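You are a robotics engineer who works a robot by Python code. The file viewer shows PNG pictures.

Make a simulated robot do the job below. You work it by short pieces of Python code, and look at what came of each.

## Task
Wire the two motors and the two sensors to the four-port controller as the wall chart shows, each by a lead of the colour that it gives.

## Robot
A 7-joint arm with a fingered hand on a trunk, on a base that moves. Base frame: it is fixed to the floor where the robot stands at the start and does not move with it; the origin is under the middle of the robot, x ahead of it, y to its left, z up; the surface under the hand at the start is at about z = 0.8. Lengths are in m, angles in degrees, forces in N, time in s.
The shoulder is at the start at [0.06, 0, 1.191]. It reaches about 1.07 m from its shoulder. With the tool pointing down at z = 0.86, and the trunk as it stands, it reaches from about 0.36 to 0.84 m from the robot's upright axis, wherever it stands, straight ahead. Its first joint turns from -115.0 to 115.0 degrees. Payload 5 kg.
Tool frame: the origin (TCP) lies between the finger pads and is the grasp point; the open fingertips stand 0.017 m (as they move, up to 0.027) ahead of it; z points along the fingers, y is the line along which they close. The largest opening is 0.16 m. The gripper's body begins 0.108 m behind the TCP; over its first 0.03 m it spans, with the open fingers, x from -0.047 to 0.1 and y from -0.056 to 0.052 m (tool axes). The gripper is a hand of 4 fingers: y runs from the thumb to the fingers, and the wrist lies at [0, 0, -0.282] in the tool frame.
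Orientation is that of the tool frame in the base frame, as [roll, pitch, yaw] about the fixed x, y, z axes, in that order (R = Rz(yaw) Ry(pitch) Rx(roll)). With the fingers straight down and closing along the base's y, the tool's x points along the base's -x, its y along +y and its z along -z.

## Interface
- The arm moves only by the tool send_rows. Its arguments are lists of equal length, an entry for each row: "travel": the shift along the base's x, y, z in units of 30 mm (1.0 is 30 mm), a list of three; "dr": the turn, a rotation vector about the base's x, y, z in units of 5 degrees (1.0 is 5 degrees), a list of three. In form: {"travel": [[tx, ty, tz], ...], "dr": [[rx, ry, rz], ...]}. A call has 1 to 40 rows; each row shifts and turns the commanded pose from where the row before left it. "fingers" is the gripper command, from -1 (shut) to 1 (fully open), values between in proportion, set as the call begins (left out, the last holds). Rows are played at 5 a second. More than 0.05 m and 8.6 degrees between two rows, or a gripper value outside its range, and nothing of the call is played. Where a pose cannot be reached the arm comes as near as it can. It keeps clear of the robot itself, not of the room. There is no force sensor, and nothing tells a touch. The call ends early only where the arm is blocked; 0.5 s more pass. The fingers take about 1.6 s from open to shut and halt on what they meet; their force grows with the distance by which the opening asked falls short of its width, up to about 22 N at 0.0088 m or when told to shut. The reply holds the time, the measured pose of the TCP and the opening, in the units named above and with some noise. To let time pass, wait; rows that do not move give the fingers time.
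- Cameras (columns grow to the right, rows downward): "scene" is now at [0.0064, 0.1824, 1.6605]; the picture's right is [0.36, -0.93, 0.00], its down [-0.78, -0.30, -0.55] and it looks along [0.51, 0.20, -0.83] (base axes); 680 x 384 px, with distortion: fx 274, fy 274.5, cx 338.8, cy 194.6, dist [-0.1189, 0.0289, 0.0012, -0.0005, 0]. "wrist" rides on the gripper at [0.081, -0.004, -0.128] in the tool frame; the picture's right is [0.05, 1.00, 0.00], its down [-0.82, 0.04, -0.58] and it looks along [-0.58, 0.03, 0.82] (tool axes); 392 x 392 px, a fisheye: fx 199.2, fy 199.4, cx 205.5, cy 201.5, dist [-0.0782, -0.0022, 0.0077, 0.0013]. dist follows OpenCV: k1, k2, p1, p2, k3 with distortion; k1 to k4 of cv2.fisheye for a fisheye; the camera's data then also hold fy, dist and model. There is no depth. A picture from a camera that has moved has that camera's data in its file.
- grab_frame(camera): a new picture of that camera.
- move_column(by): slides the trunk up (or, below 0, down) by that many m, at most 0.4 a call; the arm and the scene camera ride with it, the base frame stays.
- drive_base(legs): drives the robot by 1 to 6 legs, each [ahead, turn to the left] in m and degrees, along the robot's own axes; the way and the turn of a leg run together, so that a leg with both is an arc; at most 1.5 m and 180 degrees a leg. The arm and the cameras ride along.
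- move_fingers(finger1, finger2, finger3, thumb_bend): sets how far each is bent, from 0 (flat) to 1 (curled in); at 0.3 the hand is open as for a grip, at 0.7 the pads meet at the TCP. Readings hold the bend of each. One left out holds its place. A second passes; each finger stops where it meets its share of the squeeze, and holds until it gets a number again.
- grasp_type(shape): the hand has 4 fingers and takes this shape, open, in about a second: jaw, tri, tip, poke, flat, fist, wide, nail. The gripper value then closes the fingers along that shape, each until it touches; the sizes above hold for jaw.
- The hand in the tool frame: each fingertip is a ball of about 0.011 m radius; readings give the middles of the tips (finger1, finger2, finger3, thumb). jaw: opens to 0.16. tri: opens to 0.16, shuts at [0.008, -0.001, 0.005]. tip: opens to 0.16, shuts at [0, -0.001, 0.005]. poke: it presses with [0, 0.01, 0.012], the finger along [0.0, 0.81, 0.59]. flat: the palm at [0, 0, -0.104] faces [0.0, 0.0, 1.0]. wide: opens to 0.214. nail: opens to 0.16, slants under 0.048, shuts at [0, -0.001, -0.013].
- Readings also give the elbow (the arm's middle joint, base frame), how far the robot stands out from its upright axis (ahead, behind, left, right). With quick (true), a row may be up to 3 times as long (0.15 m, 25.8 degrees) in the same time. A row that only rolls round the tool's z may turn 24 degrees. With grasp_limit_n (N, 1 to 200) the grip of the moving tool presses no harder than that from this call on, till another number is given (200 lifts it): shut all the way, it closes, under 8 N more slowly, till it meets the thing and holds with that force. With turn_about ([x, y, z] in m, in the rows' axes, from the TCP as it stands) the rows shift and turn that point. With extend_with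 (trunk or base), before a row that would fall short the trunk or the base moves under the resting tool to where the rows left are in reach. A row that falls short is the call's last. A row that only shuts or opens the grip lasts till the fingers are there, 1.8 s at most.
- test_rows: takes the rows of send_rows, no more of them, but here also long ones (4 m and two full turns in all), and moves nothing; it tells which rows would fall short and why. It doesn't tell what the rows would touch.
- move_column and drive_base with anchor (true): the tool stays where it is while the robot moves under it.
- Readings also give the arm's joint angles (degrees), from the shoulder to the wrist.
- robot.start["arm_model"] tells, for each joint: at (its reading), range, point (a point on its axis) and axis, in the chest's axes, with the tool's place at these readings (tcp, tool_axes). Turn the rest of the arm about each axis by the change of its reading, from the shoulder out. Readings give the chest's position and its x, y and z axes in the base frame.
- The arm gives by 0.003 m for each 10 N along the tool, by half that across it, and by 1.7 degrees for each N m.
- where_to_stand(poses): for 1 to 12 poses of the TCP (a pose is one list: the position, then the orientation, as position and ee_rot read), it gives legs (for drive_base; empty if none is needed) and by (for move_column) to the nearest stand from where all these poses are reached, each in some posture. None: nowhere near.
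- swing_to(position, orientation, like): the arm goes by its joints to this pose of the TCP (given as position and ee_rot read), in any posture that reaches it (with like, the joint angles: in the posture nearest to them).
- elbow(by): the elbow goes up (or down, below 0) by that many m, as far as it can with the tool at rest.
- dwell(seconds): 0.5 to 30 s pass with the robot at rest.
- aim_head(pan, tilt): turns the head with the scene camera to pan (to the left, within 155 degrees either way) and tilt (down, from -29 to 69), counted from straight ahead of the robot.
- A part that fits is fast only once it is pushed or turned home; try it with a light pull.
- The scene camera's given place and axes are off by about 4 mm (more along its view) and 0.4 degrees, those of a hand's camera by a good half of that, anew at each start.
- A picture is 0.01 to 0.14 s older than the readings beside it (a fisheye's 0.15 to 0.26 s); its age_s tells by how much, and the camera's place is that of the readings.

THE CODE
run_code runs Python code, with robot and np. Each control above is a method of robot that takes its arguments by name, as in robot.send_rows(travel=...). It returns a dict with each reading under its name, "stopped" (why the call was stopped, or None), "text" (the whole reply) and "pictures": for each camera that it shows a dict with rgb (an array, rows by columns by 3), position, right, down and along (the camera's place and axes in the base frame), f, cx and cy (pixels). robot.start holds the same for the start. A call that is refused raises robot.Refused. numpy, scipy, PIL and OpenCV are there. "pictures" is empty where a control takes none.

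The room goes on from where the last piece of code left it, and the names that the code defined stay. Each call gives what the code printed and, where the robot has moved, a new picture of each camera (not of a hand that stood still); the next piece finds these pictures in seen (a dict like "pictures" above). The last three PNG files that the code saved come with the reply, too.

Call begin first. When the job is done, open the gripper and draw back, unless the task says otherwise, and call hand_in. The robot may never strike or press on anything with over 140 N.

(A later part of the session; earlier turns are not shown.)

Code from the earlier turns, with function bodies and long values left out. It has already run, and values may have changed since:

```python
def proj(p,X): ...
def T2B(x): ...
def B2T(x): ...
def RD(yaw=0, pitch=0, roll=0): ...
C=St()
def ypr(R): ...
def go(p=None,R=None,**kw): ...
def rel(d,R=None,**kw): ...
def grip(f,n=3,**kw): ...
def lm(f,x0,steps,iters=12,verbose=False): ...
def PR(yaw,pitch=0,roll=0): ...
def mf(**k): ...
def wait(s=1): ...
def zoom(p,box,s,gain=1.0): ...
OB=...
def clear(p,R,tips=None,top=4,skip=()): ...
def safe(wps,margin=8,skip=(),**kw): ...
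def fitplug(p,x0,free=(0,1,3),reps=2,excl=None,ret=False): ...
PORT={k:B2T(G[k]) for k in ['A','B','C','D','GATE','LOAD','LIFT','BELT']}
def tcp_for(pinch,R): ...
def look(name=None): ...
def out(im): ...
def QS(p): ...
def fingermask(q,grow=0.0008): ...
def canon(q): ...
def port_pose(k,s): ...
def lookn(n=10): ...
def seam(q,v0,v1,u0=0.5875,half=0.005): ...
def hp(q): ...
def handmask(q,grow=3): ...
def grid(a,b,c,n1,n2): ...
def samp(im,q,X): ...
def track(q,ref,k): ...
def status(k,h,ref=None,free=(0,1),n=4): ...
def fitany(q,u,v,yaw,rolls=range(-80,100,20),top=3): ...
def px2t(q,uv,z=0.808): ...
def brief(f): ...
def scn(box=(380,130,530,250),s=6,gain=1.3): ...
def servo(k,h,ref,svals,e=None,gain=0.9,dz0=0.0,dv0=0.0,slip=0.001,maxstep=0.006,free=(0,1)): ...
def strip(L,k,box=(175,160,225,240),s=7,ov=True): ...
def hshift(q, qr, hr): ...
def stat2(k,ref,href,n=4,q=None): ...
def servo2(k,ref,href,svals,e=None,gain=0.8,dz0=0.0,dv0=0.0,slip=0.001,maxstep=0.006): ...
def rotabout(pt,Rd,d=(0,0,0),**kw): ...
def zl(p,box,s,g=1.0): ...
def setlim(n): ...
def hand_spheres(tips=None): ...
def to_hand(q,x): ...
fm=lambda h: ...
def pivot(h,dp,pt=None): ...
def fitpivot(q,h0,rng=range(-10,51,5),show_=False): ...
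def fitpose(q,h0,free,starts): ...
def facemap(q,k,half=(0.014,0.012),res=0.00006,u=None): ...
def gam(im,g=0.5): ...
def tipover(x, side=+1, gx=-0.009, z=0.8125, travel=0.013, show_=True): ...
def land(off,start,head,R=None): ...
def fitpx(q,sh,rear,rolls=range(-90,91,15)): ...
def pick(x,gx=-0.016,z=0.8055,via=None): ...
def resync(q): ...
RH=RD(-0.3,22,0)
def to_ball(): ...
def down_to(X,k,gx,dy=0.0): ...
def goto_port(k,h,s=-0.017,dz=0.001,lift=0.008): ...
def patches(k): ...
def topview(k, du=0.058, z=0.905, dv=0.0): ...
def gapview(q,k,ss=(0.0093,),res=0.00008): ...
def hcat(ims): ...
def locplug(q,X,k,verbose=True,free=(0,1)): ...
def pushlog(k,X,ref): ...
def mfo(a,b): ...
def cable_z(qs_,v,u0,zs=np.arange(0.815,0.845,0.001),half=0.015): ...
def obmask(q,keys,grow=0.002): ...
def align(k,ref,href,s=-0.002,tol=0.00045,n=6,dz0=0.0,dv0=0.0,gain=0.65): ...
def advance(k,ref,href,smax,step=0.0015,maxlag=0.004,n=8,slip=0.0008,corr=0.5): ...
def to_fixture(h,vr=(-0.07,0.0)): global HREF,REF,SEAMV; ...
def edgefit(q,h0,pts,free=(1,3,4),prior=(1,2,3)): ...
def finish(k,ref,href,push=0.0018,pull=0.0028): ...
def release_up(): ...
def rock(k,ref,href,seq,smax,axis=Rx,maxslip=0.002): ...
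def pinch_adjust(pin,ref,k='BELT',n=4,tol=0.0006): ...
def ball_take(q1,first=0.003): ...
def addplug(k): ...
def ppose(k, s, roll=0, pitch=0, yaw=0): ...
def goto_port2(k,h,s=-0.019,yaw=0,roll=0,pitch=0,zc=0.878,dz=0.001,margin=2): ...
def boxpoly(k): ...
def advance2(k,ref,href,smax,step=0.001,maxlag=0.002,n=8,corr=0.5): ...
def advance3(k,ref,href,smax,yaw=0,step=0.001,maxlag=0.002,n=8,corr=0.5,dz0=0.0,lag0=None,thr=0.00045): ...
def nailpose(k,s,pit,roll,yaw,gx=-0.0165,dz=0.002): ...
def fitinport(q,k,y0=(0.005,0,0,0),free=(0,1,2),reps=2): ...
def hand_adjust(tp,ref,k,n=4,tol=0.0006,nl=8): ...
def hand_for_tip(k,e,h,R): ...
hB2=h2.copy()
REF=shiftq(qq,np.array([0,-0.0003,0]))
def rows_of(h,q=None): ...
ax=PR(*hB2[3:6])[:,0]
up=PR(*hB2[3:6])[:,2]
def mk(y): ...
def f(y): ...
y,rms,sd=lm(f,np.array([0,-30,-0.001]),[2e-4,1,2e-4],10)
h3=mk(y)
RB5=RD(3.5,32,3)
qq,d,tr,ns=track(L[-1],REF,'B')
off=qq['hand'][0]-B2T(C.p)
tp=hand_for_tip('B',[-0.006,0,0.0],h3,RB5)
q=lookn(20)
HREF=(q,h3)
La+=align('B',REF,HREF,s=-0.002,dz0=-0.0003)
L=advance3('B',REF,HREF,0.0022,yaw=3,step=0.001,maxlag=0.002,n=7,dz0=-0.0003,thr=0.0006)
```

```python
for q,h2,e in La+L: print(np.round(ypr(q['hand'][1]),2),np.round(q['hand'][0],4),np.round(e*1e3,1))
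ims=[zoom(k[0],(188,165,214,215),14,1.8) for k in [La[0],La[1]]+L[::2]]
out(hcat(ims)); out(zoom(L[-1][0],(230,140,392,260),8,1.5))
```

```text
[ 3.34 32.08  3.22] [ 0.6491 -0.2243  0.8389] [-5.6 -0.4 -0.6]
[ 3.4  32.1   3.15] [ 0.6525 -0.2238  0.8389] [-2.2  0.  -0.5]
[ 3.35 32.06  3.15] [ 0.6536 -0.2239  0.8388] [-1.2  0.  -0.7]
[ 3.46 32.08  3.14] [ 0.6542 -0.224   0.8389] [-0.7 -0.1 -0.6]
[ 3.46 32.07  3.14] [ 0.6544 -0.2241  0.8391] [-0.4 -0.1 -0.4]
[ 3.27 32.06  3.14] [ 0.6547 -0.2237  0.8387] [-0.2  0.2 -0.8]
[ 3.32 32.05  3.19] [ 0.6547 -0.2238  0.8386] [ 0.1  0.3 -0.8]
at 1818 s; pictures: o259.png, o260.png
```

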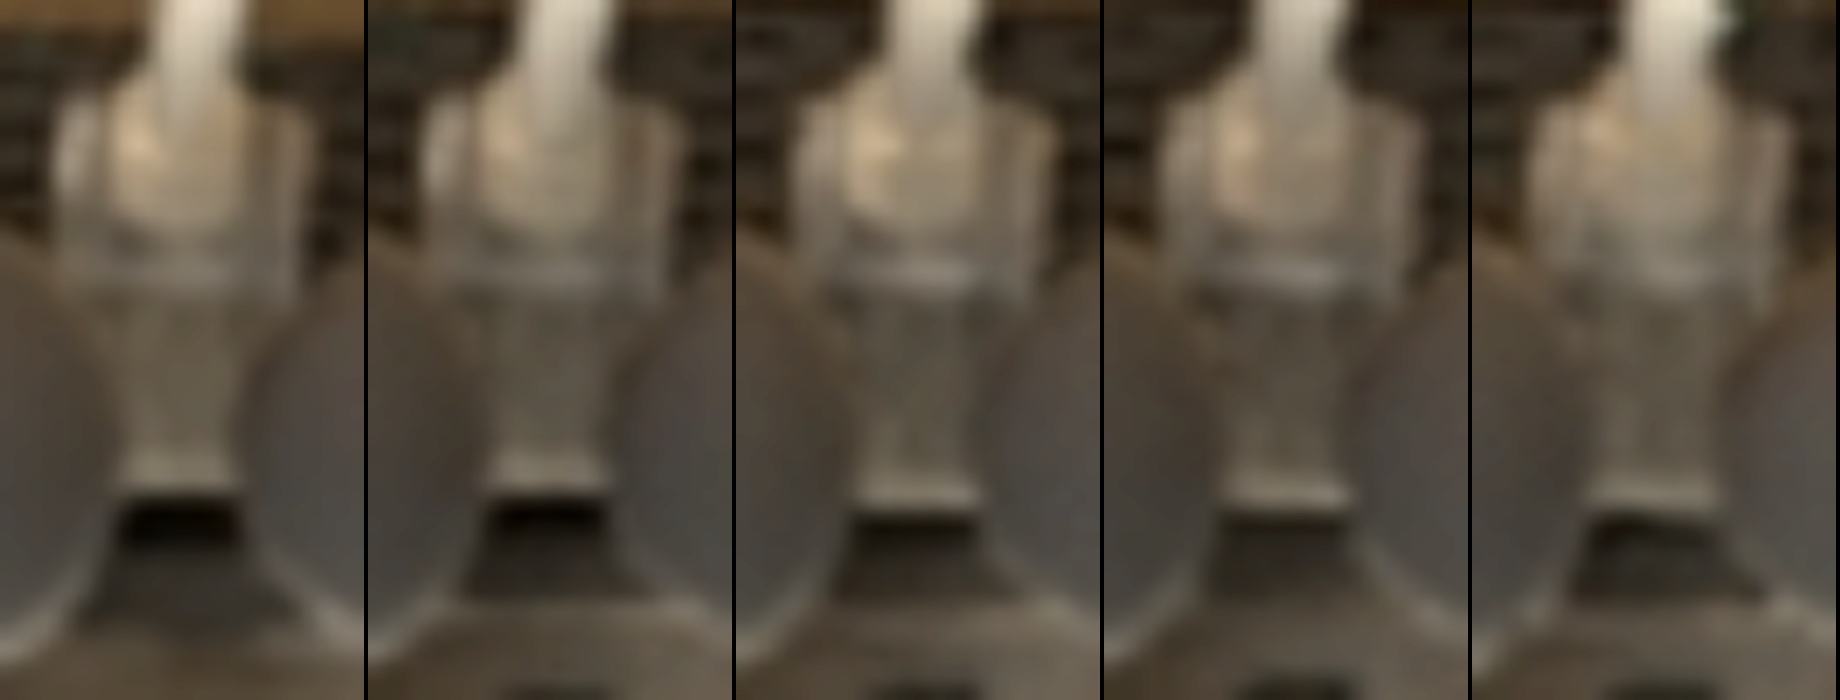

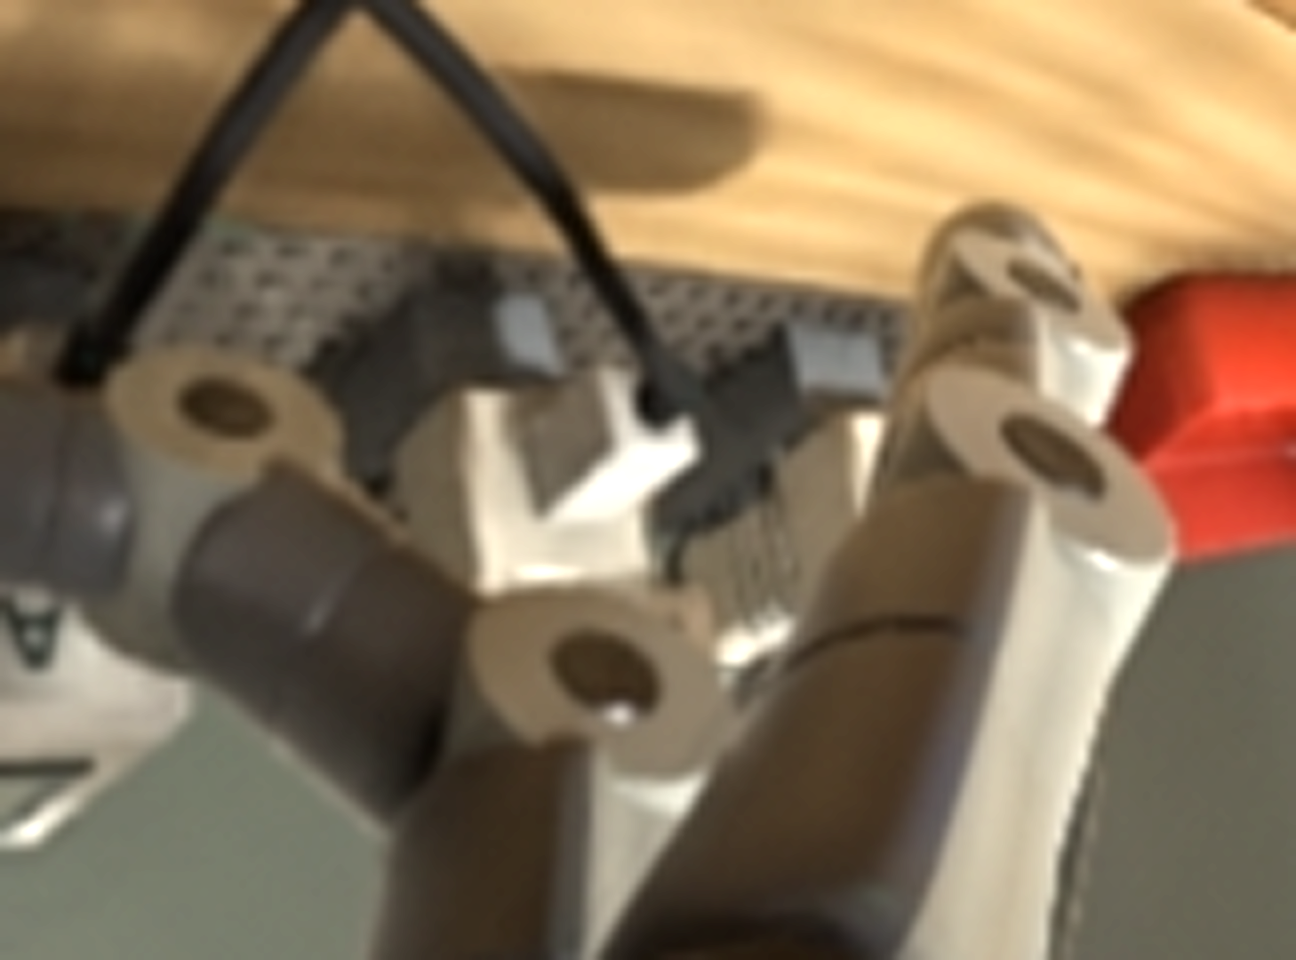

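```python
L=[L[-1]]
for i in range(3):
    rel([0,0,0.0007],step=0.002,verbose=False); L.append(stat2('B',REF,HREF,n=8))
    if L[-1][2][0]>0.0015: break
out(hcat([zoom(k[0],(188,165,214,215),14,1.8) for k in L]))
```

```text
s 0.1 dv 0.3 dz -0.8 | h [10.4 -0.1] 4.9 | lag [-4.8  0.2 -1.4] | trk [-1.4  1.  -0.2] 7.5 w 0.1298
s 0.1 dv 0.3 dz -0.4 | h [10.4 -0.2] 5.2 | lag [-4.8  0.1 -1.6] | trk [-1.3  1.  -0.1] 7.8 w 0.1299
s 0.1 dv 0.1 dz 0.4 | h [10.4 -0.2] 4.7 | lag [-4.7 -0.  -1.5] | trk [-1.1  0.8  0.7] 8.0 w 0.1299
at 1821 s; pictures: scene, wrist, o261.png
```

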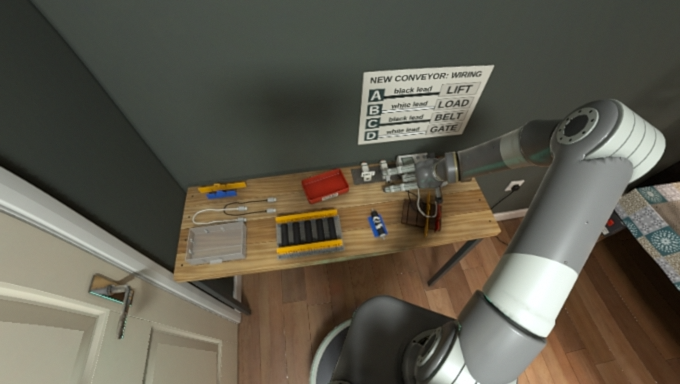

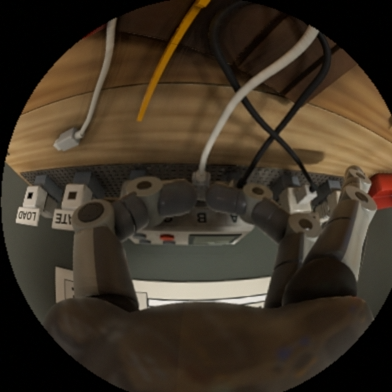

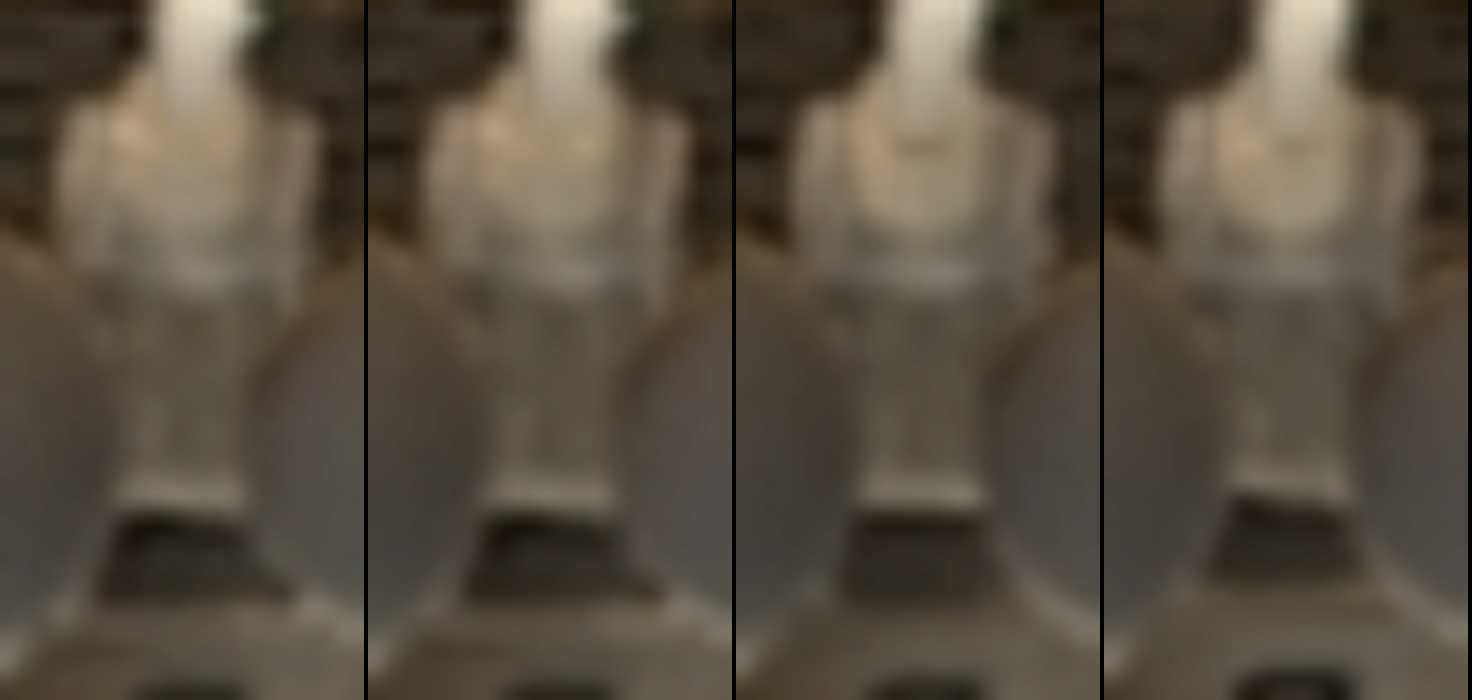

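```python
L=[L[-1]]
for d in ([-0.002,0,0],[0,-0.0007,0],[0,-0.0006,0],[0.001,0,0],[0.001,0,0]):
    rel(d,step=0.002,verbose=False); L.append(stat2('B',REF,HREF,n=8))
    if L[-1][2][0]>0.0015: break
out(hcat([zoom(k[0],(188,165,214,215),12,1.8) for k in L]))
```

```text
s 0.2 dv 0.0 dz 1.0 | h [10.4 -0.3] 4.3 | lag [-2.7 -0.1 -0.9] | trk [-1.1  0.8  0.8] 7.9 w 0.1299
s 0.2 dv 0.0 dz 1.0 | h [10.4 -0.3] 4.3 | lag [-2.7  0.7 -0.9] | trk [-1.2  0.8  0.8] 7.9 w 0.1299
s 0.5 dv -0.2 dz 1.6 | h [10.4 -0.3] 6.1 | lag [-2.4  1.  -0.3] | trk [-1.3  0.3  1.3] 7.7 w 0.1298
s 0.5 dv -0.2 dz 1.6 | h [10.4 -0.2] 5.4 | lag [-3.3  0.9 -0.4] | trk [-1.3  0.3  1.3] 7.6 w 0.1298
s 0.4 dv -0.0 dz 1.4 | h [10.4 -0.1] 5.1 | lag [-4.5  1.1 -0.6] | trk [-1.4  0.2  1.5] 7.7 w 0.1298
at 1825 s; pictures: scene, wrist, o262.png
```

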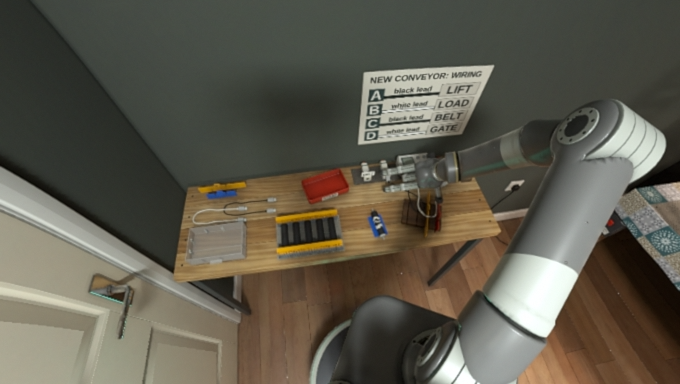

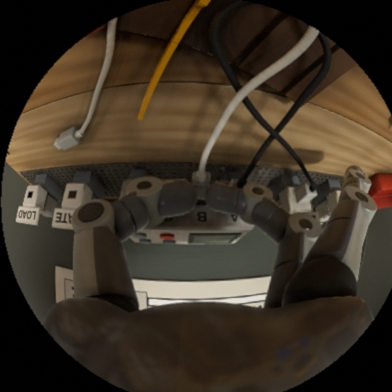

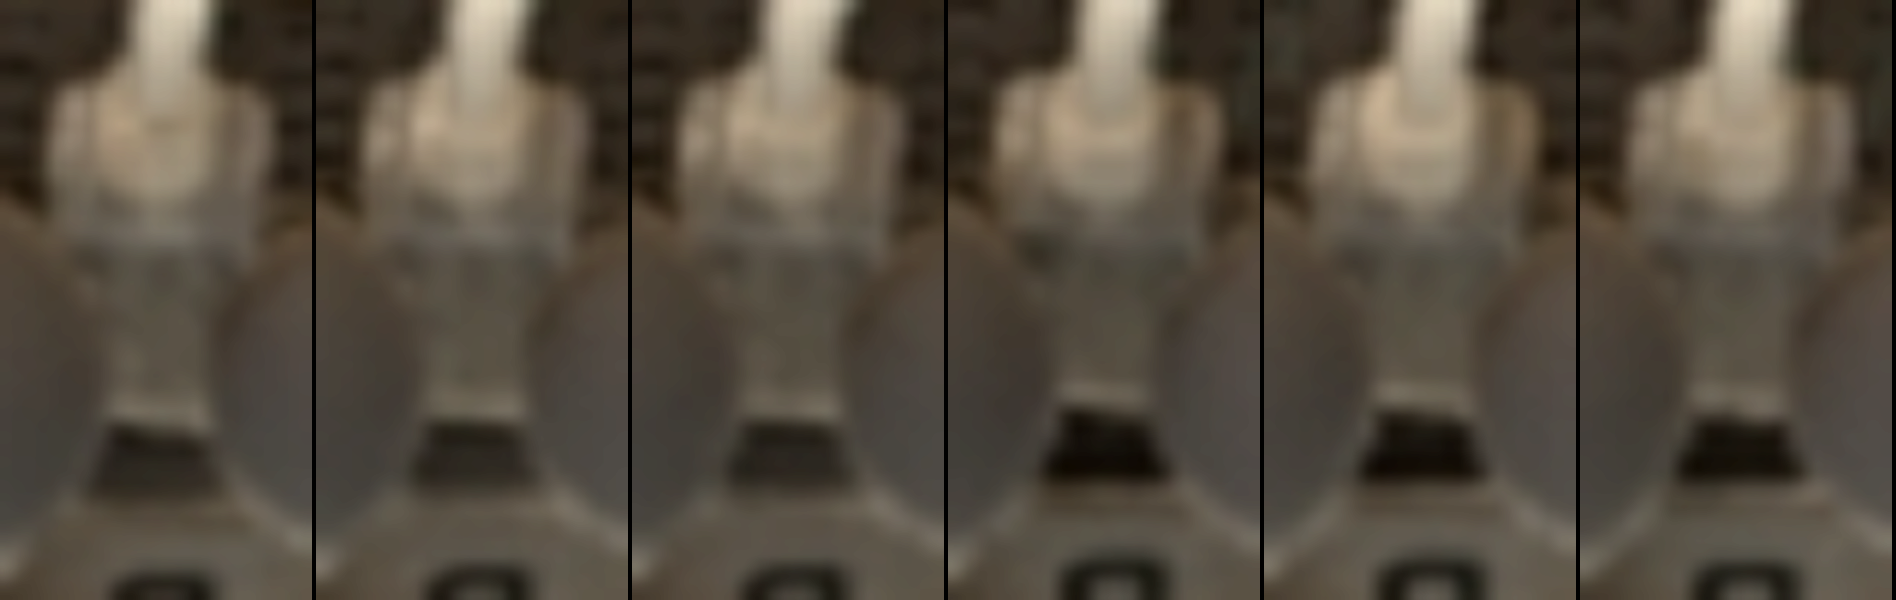

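```python
rel([0,0.0006,-0.0004],step=0.002,verbose=False)
L=rock('B',REF,HREF,[(-1.5,0),(-1.5,0),(3,0),(2.5,0)],0.003)
for q,h2,e in L: print(np.round(ypr(q['hand'][1]),2))
out(hcat([zoom(k[0],(188,165,214,215),12,1.8) for k in L]))
```

```text
s 0.4 dv 0.1 dz 1.3 | h [10.4 -0.1] 5.4 | lag [-4.5  0.5 -0.3] | trk [-0.4  0.8  1.6] 7.9 w 0.1297
s 1.1 dv 0.8 dz 0.9 | h [10.3  0.1] 6.1 | lag [-3.7  1.  -0.6] | trk [-1.4  0.2  0.6] 8.1 w 0.1297
s 1.3 dv 0.6 dz 1.0 | h [10.4 -0. ] 5.6 | lag [-3.5  0.9 -0.4] | trk [-1.4  0.4  0.4] 8.4 w 0.1297
s 1.8 dv 0.9 dz 1.1 | h [10.4  0.2] 6.9 | lag [-3.   1.  -0.4] | trk [-1.2  0.5  0.7] 8.3 w 0.1293
s 2.2 dv 1.4 dz 1.5 | h [10.7  0.4] 6.3 | lag [-2.9  1.2 -0.2] | trk [-0.9  0.5  2.1] 8.1 w 0.1289
s 2.4 dv 1.4 dz 1.3 | h [10.6  0.4] 7.1 | lag [-2.7  1.3 -0.4] | trk [-1.1 -0.   1.2] 8.3 w 0.129
[ 3.46 31.76  1.72]
[ 3.51 31.5   0.2 ]
[ 3.69 31.89  2.9 ]
[ 4.04 32.05  5.41]
[ 3.71 32.05  3.09]
at 1832 s; pictures: scene, wrist, o263.png
```

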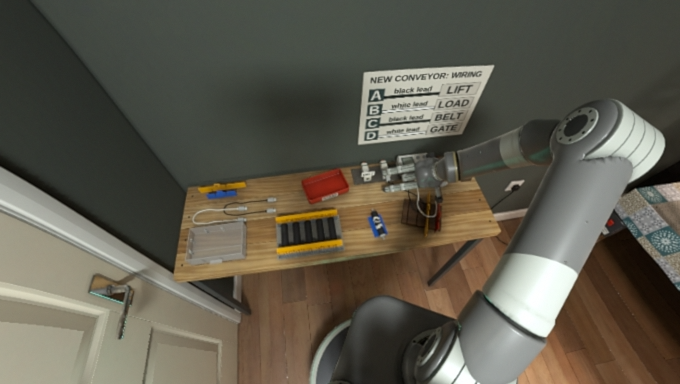

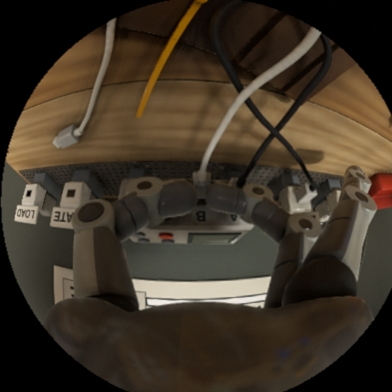

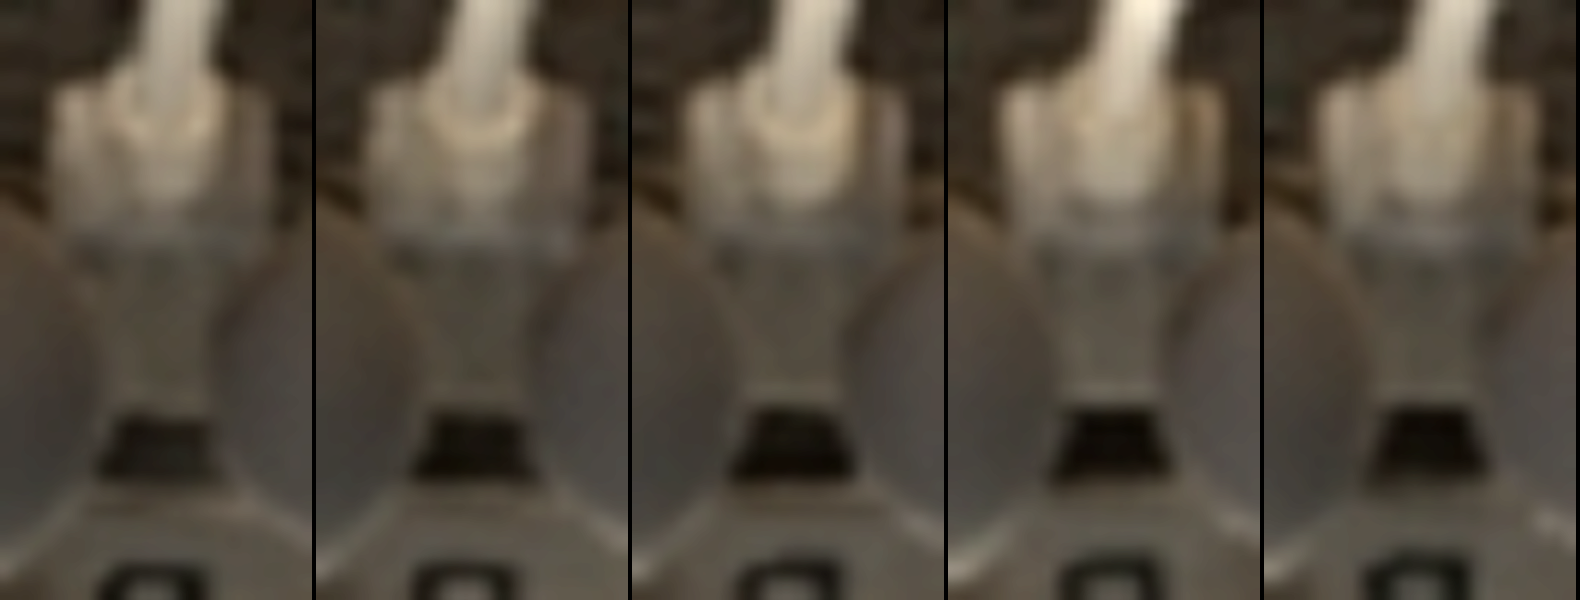

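```python
rel([0.0015,0.0009,0],step=0.002,verbose=False)
L=rock('B',REF,HREF,[(-2,0),(2,0.0005),(2,0),(-3,0.0005),(3,0)],0.0055)
for q,h2,e in L: print(np.round(ypr(q['hand'][1]),2),clear(*q['hand'],top=2))
out(hcat([zoom(k[0],(188,165,214,215),12,1.8) for k in L])); print(C.last['fingertips'],C.last['bend'])
```

```text
s 2.7 dv 1.5 dz 1.0 | h [10.6  0.4] 6.9 | lag [-3.9  0.4 -0.7] | trk [-1.1  0.   1.2] 8.2 w 0.129
s 2.4 dv 1.7 dz 0.7 | h [10.4  0.3] 6.2 | lag [-3.9  0.7 -0.7] | trk [-0.3  1.7  0.9] 8.6 w 0.129
s 2.8 dv 1.6 dz 0.6 | h [10.5  0.4] 6.4 | lag [-4.1  0.4 -1. ] | trk [-1.4  1.6  1. ] 8.3 w 0.1289
s 3.3 dv 1.8 dz 0.9 | h [10.7  0.4] 7.3 | lag [-3.7  0.7 -0.9] | trk [-1.7  0.6  0.6] 8.3 w 0.1289
s 3.4 dv 1.6 dz 0.5 | h [10.5  0.4] 6.7 | lag [-4.   0.6 -1. ] | trk [-0.6  1.   1.2] 8.5 w 0.1289
s 3.7 dv 1.9 dz 0.6 | h [10.6  0.5] 7.3 | lag [-3.7  0.6 -1. ] | trk [-0.5  0.8  1. ] 8.2 w 0.1288
s 3.8 dv 1.5 dz 0.7 | h [10.4  0.5] 6.7 | lag [-3.6  0.5 -0.9] | trk [-1.4  0.7  0.2] 8.5 w 0.1288
[ 3.69 31.58  1.08] [(2.4, 'f2', 'plugA'), (2.5, 'f3', 'LIFTlab')]
[ 3.76 32.02  2.99] [(2.7, 'f2', 'plugA'), (3.0, 'f3', 'LIFTlab')]
[ 3.79 32.04  5.03] [(3.2, 'f2', 'plugA'), (3.9, 'f2tip', 'plugA')]
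[ 3.55 31.73  2.12] [(1.4, 'f3', 'LIFTlab'), (2.0, 'f2', 'plugA')]
[ 3.88 31.87  5.13] [(2.9, 'f2', 'plugA'), (3.7, 'f2tip', 'plugA')]
[ 3.58 31.83  3.12] [(1.6, 'f3', 'LIFTlab'), (2.3, 'f2', 'plugA')]
[[0.0298, 0.1261, -0.0158], [0.0001, 0.0135, -0.0101], [-0.0306, 0.1236, -0.0149], [0.0, -0.0149, -0.0137]] [0.0, 0.73, 0.02, 0.86]
at 1840 s; pictures: scene, wrist, o264.png
```

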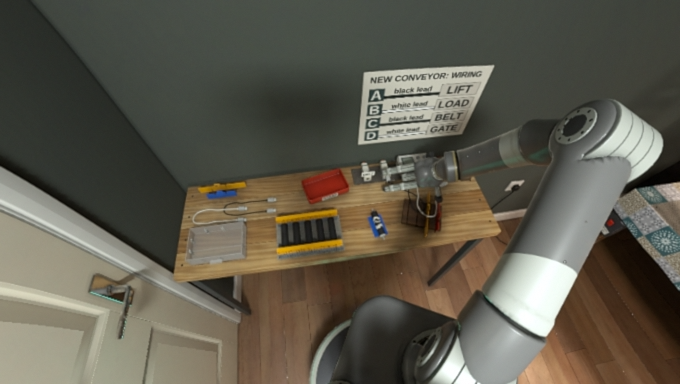

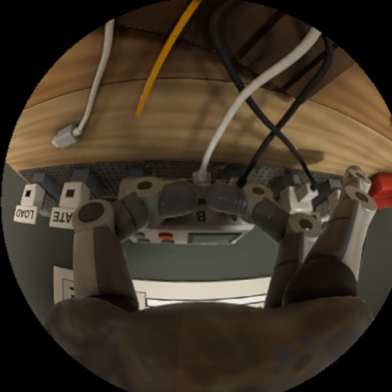

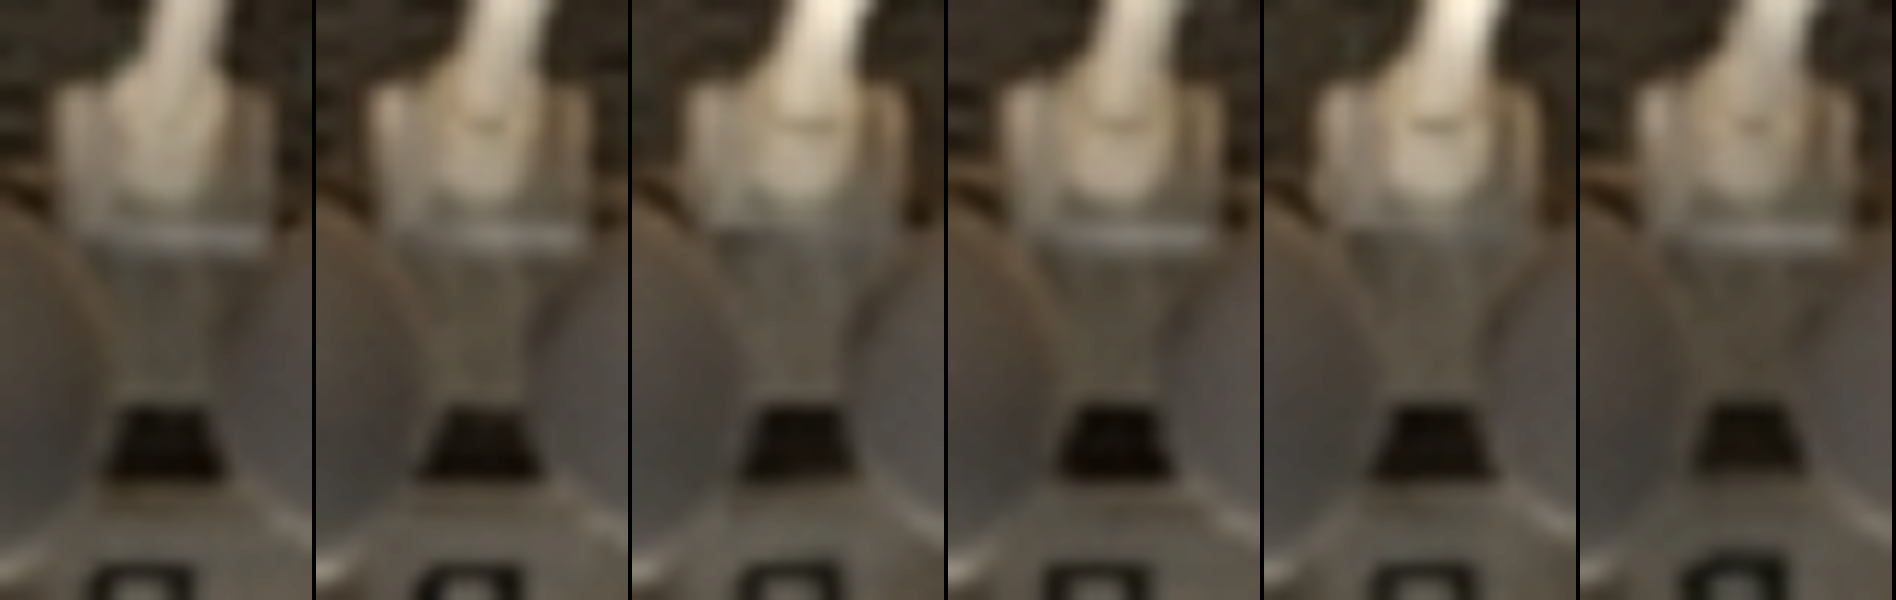

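```python
rel([-0.0015,0.0003,-0.0003],step=0.002,verbose=False); L=[stat2('B',REF,HREF,n=6)[0]]
grip(-0.87,5); L.append(lookn(8))
out(hcat([zoom(k,(175,155,230,220),9,1.5) for k in L]))
```

```text
s 3.7 dv 1.6 dz 0.8 | h [10.5  0.5] 6.3 | lag [-2.1  0.2 -0.5] | trk [-1.4  0.8  0.2] 8.5 w 0.1289
f -0.87 w 0.0105 bend [0.01, 0.72, 0.02, 0.59] tips [[0.0298, 0.125, -0.0143], [-0.0006, 0.0161, -0.0129], [-0.0306, 0.1236, -0.0149], [0.0013, -0.0177, -0.0124]]
at 1843 s; pictures: scene, wrist, o265.png
```

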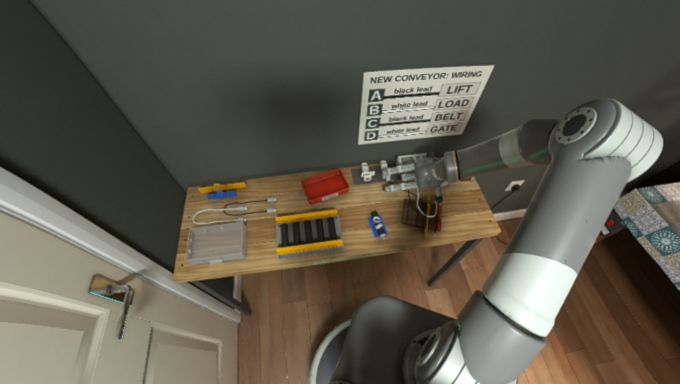

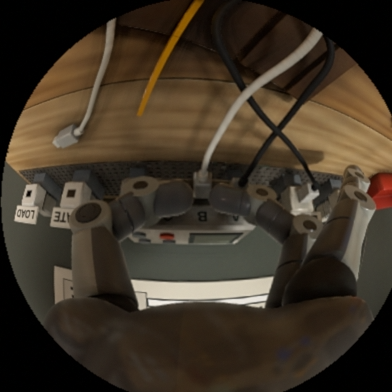

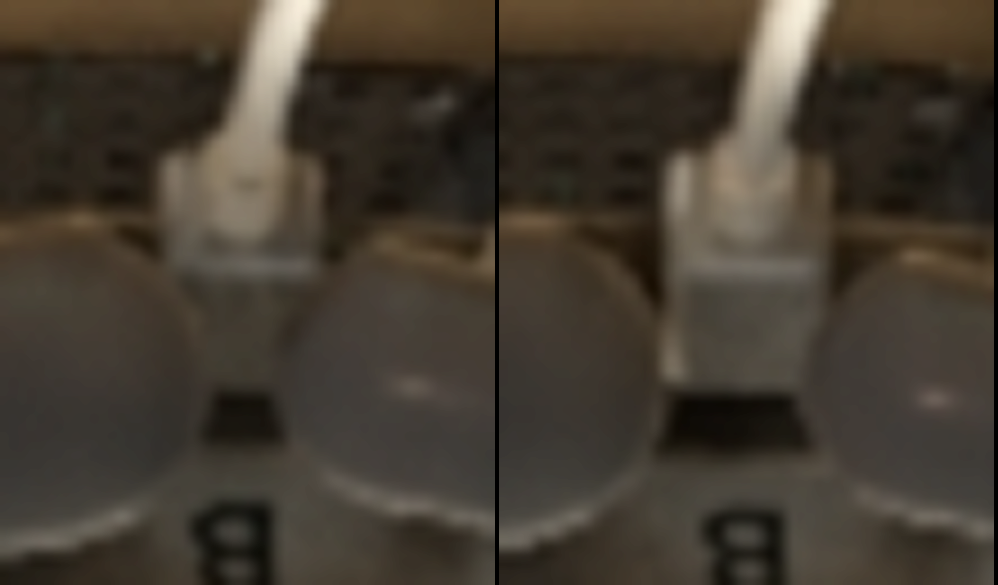

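```python
rel([-0.004,0,0.008],step=0.003,verbose=False); rel([-0.02,0,0.035],step=0.006,verbose=False)
safe([([0.62,-0.23,0.92],RD(0,10,0),0.008)],margin=3,dstep=4); grip(-0.3,4)
qt=topview('B',du=0.03)
for k,s in (('B',0.005),('A',0.0093)):
    x,rms,fv=fitplug(qt,port_pose(k,s),free=(0,1,3),excl=fingermask(qt)); print(k,(x[0]-PORT[k][0]+0.0093)*1e3,x,rms)
print(seam(qt,-0.30,-0.27))
out(hcat([gapview(qt,'A'),gapview(qt,'B',ss=(0.005,0.0093))])); out(zoom(qt,(0,0,392,392),3,1.2))
```

```text
clear [(47.8, 'thtip', 'ctrl'), (49.7, 'f2tip', 'ctrl')]
t 1847.0 uvz [ 0.6202 -0.231   0.9184] ypr [ 0.2 10.   0.1] cmd [ 0.62 -0.23  0.92] w 0.0105 J [12.5, 41.9, 27.8, 100.9, -36.3, 39.5, -101.9] stop None
f -0.3 w 0.0542 bend [0.01, 0.59, 0.02, 0.44] tips [[0.0298, 0.125, -0.0143], [-0.0001, 0.0379, -0.0065], [-0.0306, 0.1236, -0.0149], [-0.0012, -0.0405, -0.0096]] 
clear [(20.5, 'wrist', 'wall'), (25.5, 'body', 'wall')]
t 1850.7 uvz [ 0.6987 -0.2224  0.9023] ypr [ 0.1 -0.2  0.3] cmd [ 0.6965 -0.2227  0.905 ] w 0.0542 J [0.6, 56.5, 24.0, 72.5, -41.9, 65.9, -111.0] stop None
B 4.450913143830084 [ 0.6736 -0.2234  0.8361  1.5309  0.      0.    ] 5.944393421890203
A 8.297506548719438 [ 0.6776 -0.1932  0.8361  0.1116  0.      0.    ] 8.015406397125805
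(0.5887845770881823, 4.3076438419516205e-05)
at 1851 s; pictures: scene, wrist, o266.png, o267.png
```

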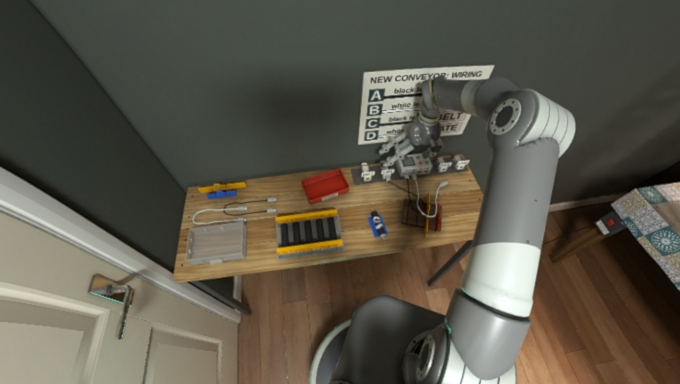

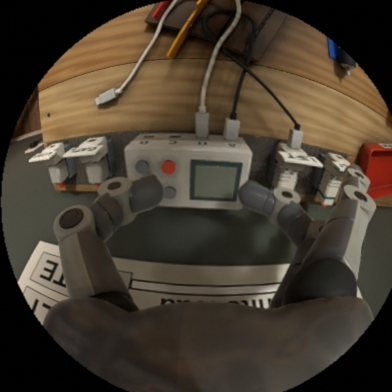

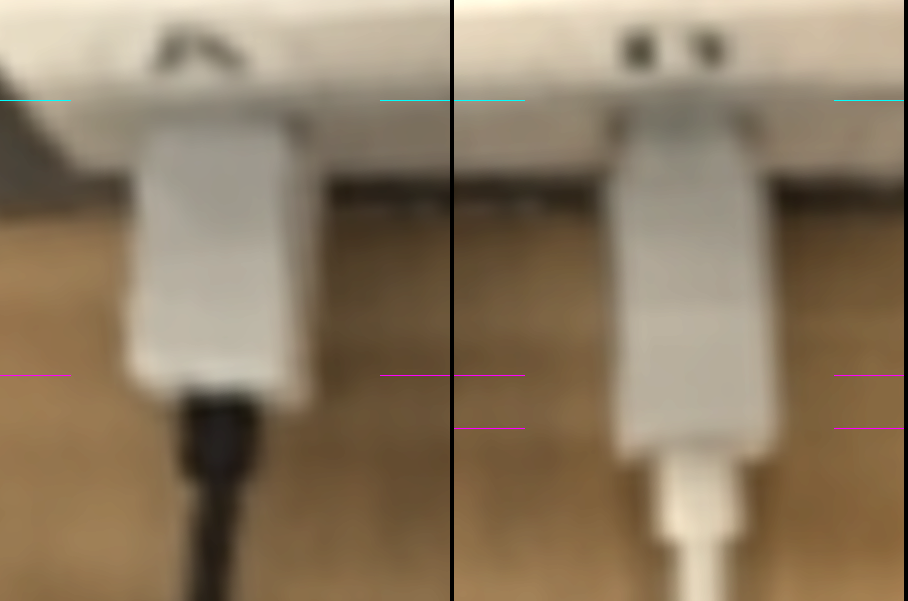

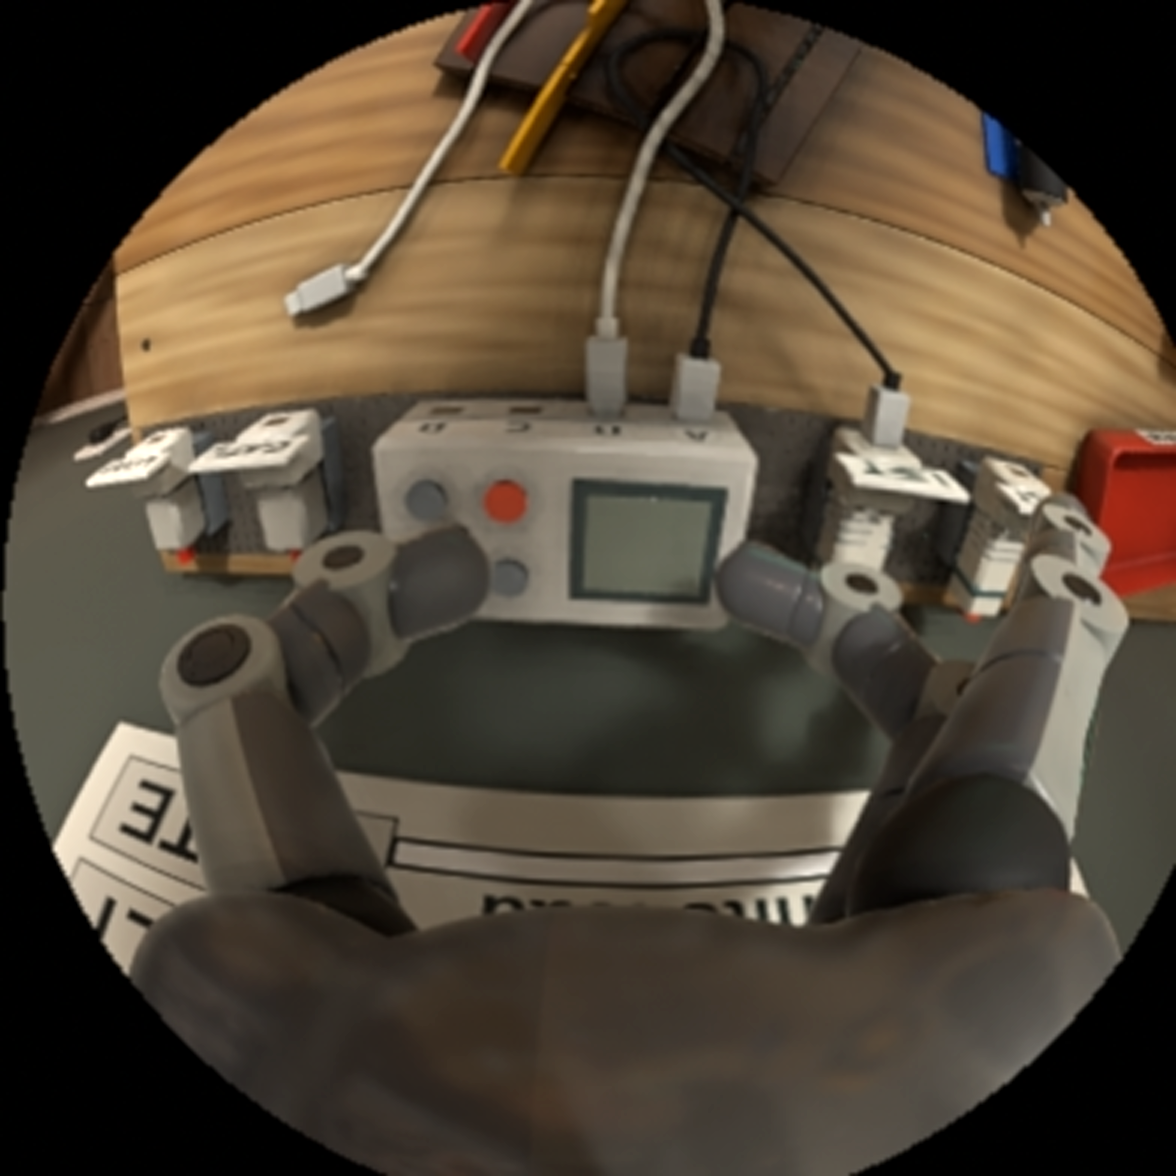

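```python
QT_B=qt
resync(look()); RF=RD(2,30,2)
safe([([0.63,-0.223,0.915],None,0.01),([0.615,-0.223,0.90],RF,0.008)],margin=4,dstep=4)
grip(-1,8); mf(finger1=0.0,finger3=0.0); wait(1.5)
q=lookn(8); out(zoom(q,(120,120,300,260),7,1.4))
H=hand_spheres(); print(H['f2tip'],H['thtip'])
for s in (0.005,0.0093):
    p=PORT['B']+[s-0.0093-0.022-0.0052,0.0005,-0.001]; print(p,clear(p,RF,top=5))
```

```text
clear [(26.9, 'f2tip', 'ctrl'), (28.0, 'thtip', 'ctrl')]
t 1855.1 uvz [ 0.6127 -0.2232  0.8993] ypr [ 1.9 29.6  1.9] cmd [ 0.615 -0.223  0.9  ] w 0.0542 J [21.1, 40.2, 29.2, 117.6, -31.0, 2.0, -93.5] stop None
f -1 w 0.0 bend [0.26, 0.76, 0.26, 0.86] tips [[0.0301, 0.0962, 0.0043], [0.0003, 0.0052, -0.0126], [-0.0295, 0.0942, 0.0037], [0.0, -0.0124, -0.0149]] 
{'finger1': 0.0, 'finger3': 0.0} w 0.1248 bend [0.01, 0.76, 0.01, 0.86] tips [[0.0302, 0.1253, -0.015], [0.0003, 0.0052, -0.0126], [-0.0301, 0.1251, -0.016], [0.0, -0.0124, -0.0149]] 
w 0.1269 bend [0.0, 0.76, 0.0, 0.86] tips [[0.03, 0.1272, -0.0167], [0.0003, 0.0052, -0.0126], [-0.0303, 0.1262, -0.0158], [0.0, -0.0124, -0.0149]]
[(array([ 0.0003,  0.0052, -0.0126]), 0.01), (array([ 0.0003, -0.0013,  0.0009]), 0.001)] [(array([ 0.    , -0.0124, -0.0149]), 0.012), (array([ 0.    , -0.0044,  0.0006]), 0.001)]
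[ 0.647  -0.2222  0.8351] [(9.1, 'f3', 'LIFTlab'), (11.0, 'f2', 'plugA'), (13.8, 'f2tip', 'plugA'), (14.2, 'f3', 'LIFT'), (22.1, 'f3', 'BELTlab')]
[ 0.6513 -0.2222  0.8351] [(4.8, 'f3', 'LIFTlab'), (7.5, 'f2', 'plugA'), (11.1, 'f2tip', 'plugA'), (11.2, 'f3', 'LIFT'), (19.7, 'f3', 'BELTlab')]
at 1863 s; pictures: scene, wrist, o268.png
```

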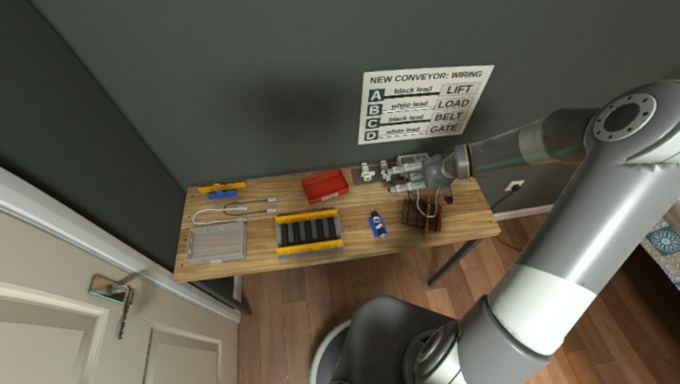

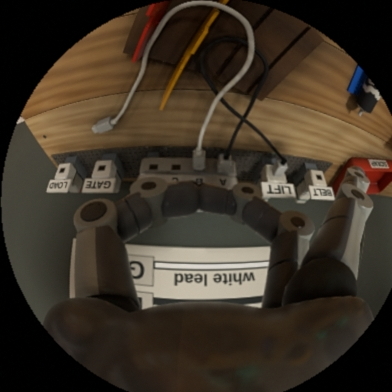

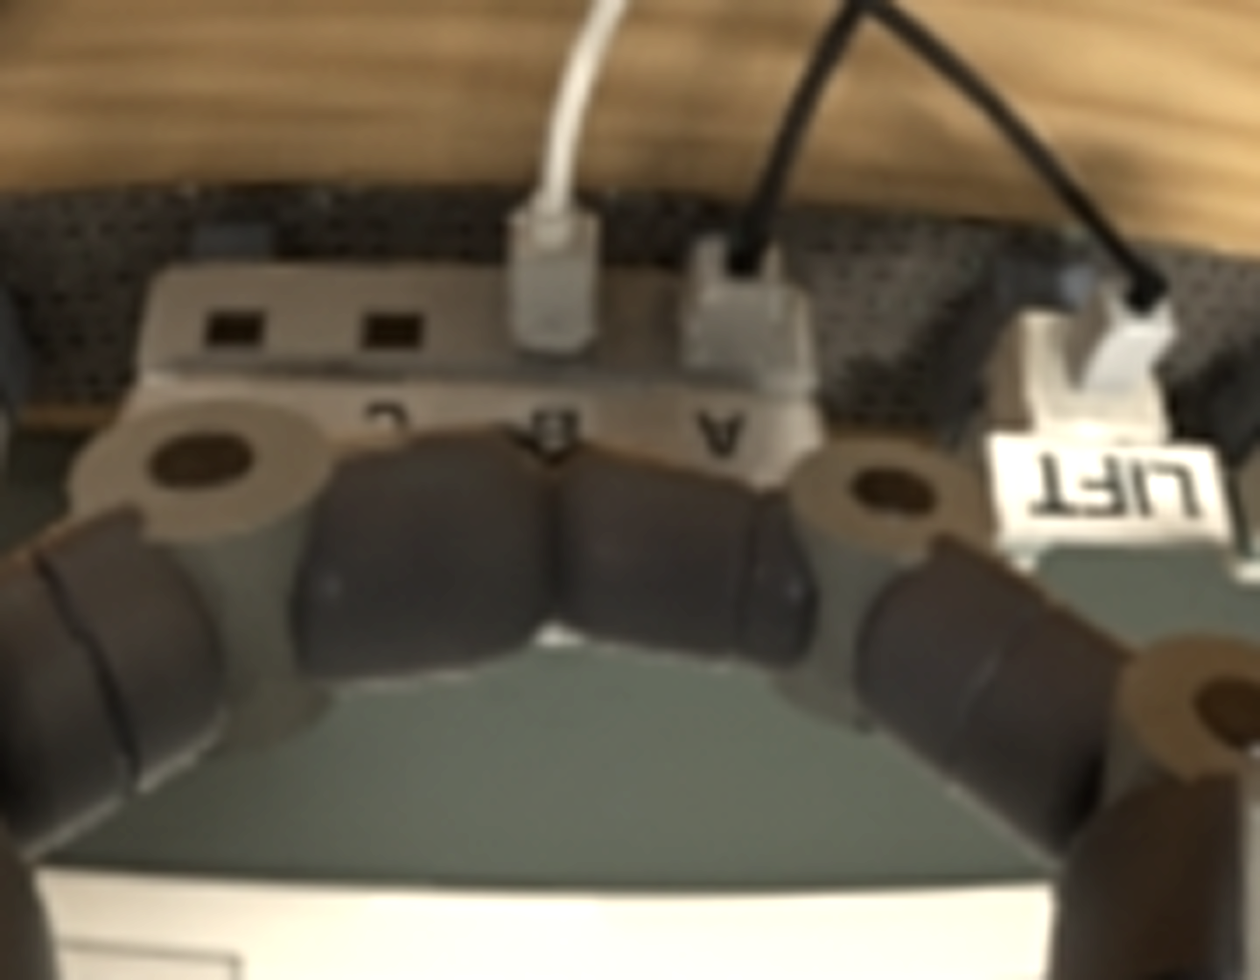

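```python
def addcab(k): OB['cab'+k]=(PORT[k]+[-0.022-0.012,0,0],np.array([0.012,0.0022,0.0022]),0.0)
addcab('A'); addcab('LIFT')
def ballshape():
    C.last=robot.grasp_type(shape='tip'); grip(-0.72,4,grasp_limit_n=16)
    mf(finger3=1.0,finger2=0.64,thumb_bend=0.64,finger1=0.0)
    for i in range(8):
        C.last=robot.dwell(seconds=2.5)
        if C.last['bend'][2]>=0.995: break
    print('curled after',i,C.last['bend'],C.last['fingertips'])
safe([([0.605,-0.223,0.925],RH,0.008)],margin=4)
ballshape(); setlim(200); mfo(0.68,0.68); wait(1)
for roll in (0,5,8,12):
    R=RD(0,22,roll); print(roll,[clear(tcp_for(PORT['B']+[s-0.0093-0.022-0.008,0,0.001],R),R,top=4) for s in(0.0093,)])
```

```text
clear [(77.1, 'f3', 'LIFTlab'), (78.6, 'f2tip', 'ctrl')]
t 1863.8 uvz [ 0.6018 -0.2241  0.9256] ypr [-0.4 22.3 -0. ] cmd [ 0.605 -0.223  0.925] w 0.127 J [17.0, 35.6, 28.0, 115.3, -32.1, 15.6, -93.7] stop None
f -0.72 w 0.0217 bend [0.02, 0.65, 0.02, 0.64] tips [[0.0301, 0.1243, -0.015], [0.0007, 0.0211, 0.0061], [-0.0297, 0.1235, -0.0147], [0.0004, -0.0243, 0.0032]] 
{'finger3': 1.0, 'finger2': 0.64, 'thumb_bend': 0.64, 'finger1': 0.0} w 0.1404 bend [0.0, 0.64, 0.27, 0.64] tips [[0.0301, 0.126, -0.0166], [-0.0001, 0.0221, 0.0061], [-0.0301, 0.0952, 0.0054], [0.0004, -0.0243, 0.0032]] 
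curled after 3 [0.0, 0.64, 1.0, 0.64] [[0.0301, 0.126, -0.0166], [-0.0001, 0.0221, 0.0061], [-0.0295, -0.0255, -0.0522], [0.0005, -0.0253, 0.0044]]
lim 200 [0.0, 0.64, 1.0, 0.64] [[0.0301, 0.126, -0.0166], [-0.0001, 0.0221, 0.0061], [-0.0295, -0.0255, -0.0522], [0.0005, -0.0253, 0.0044]]
{'finger2': 0.68, 'thumb_bend': 0.68} w 0.1326 bend [0.0, 0.68, 1.0, 0.68] tips [[0.0301, 0.126, -0.0166], [0.0006, 0.015, 0.0065], [-0.0295, -0.0255, -0.0522], [0.0005, -0.0169, 0.0041]] 
w 0.1325 bend [0.0, 0.68, 1.0, 0.68] tips [[0.0301, 0.126, -0.0166], [0.0006, 0.015, 0.0065], [-0.0295, -0.0255, -0.0522], [0.0005, -0.0169, 0.0041]]
0 [[(-5.2, 'f2', 'cabA'), (0.2, 'f2', 'plugA'), (0.4, 'f2tip', 'cabA'), (0.4, 'f2tip', 'plugA')]]
5 [[(-3.5, 'f2', 'cabA'), (0.3, 'f2tip', 'cabA'), (0.4, 'f2', 'plugA'), (0.4, 'f2tip', 'plugA')]]
8 [[(-2.4, 'f2', 'cabA'), (0.4, 'f2tip', 'cabA'), (0.4, 'f2tip', 'plugA'), (0.7, 'f2', 'plugA')]]
12 [[(-0.9, 'f2', 'cabA'), (0.5, 'f2tip', 'cabA'), (0.5, 'f2tip', 'plugA'), (1.2, 'f2', 'plugA')]]
at 1882 s; pictures: scene, wrist
```

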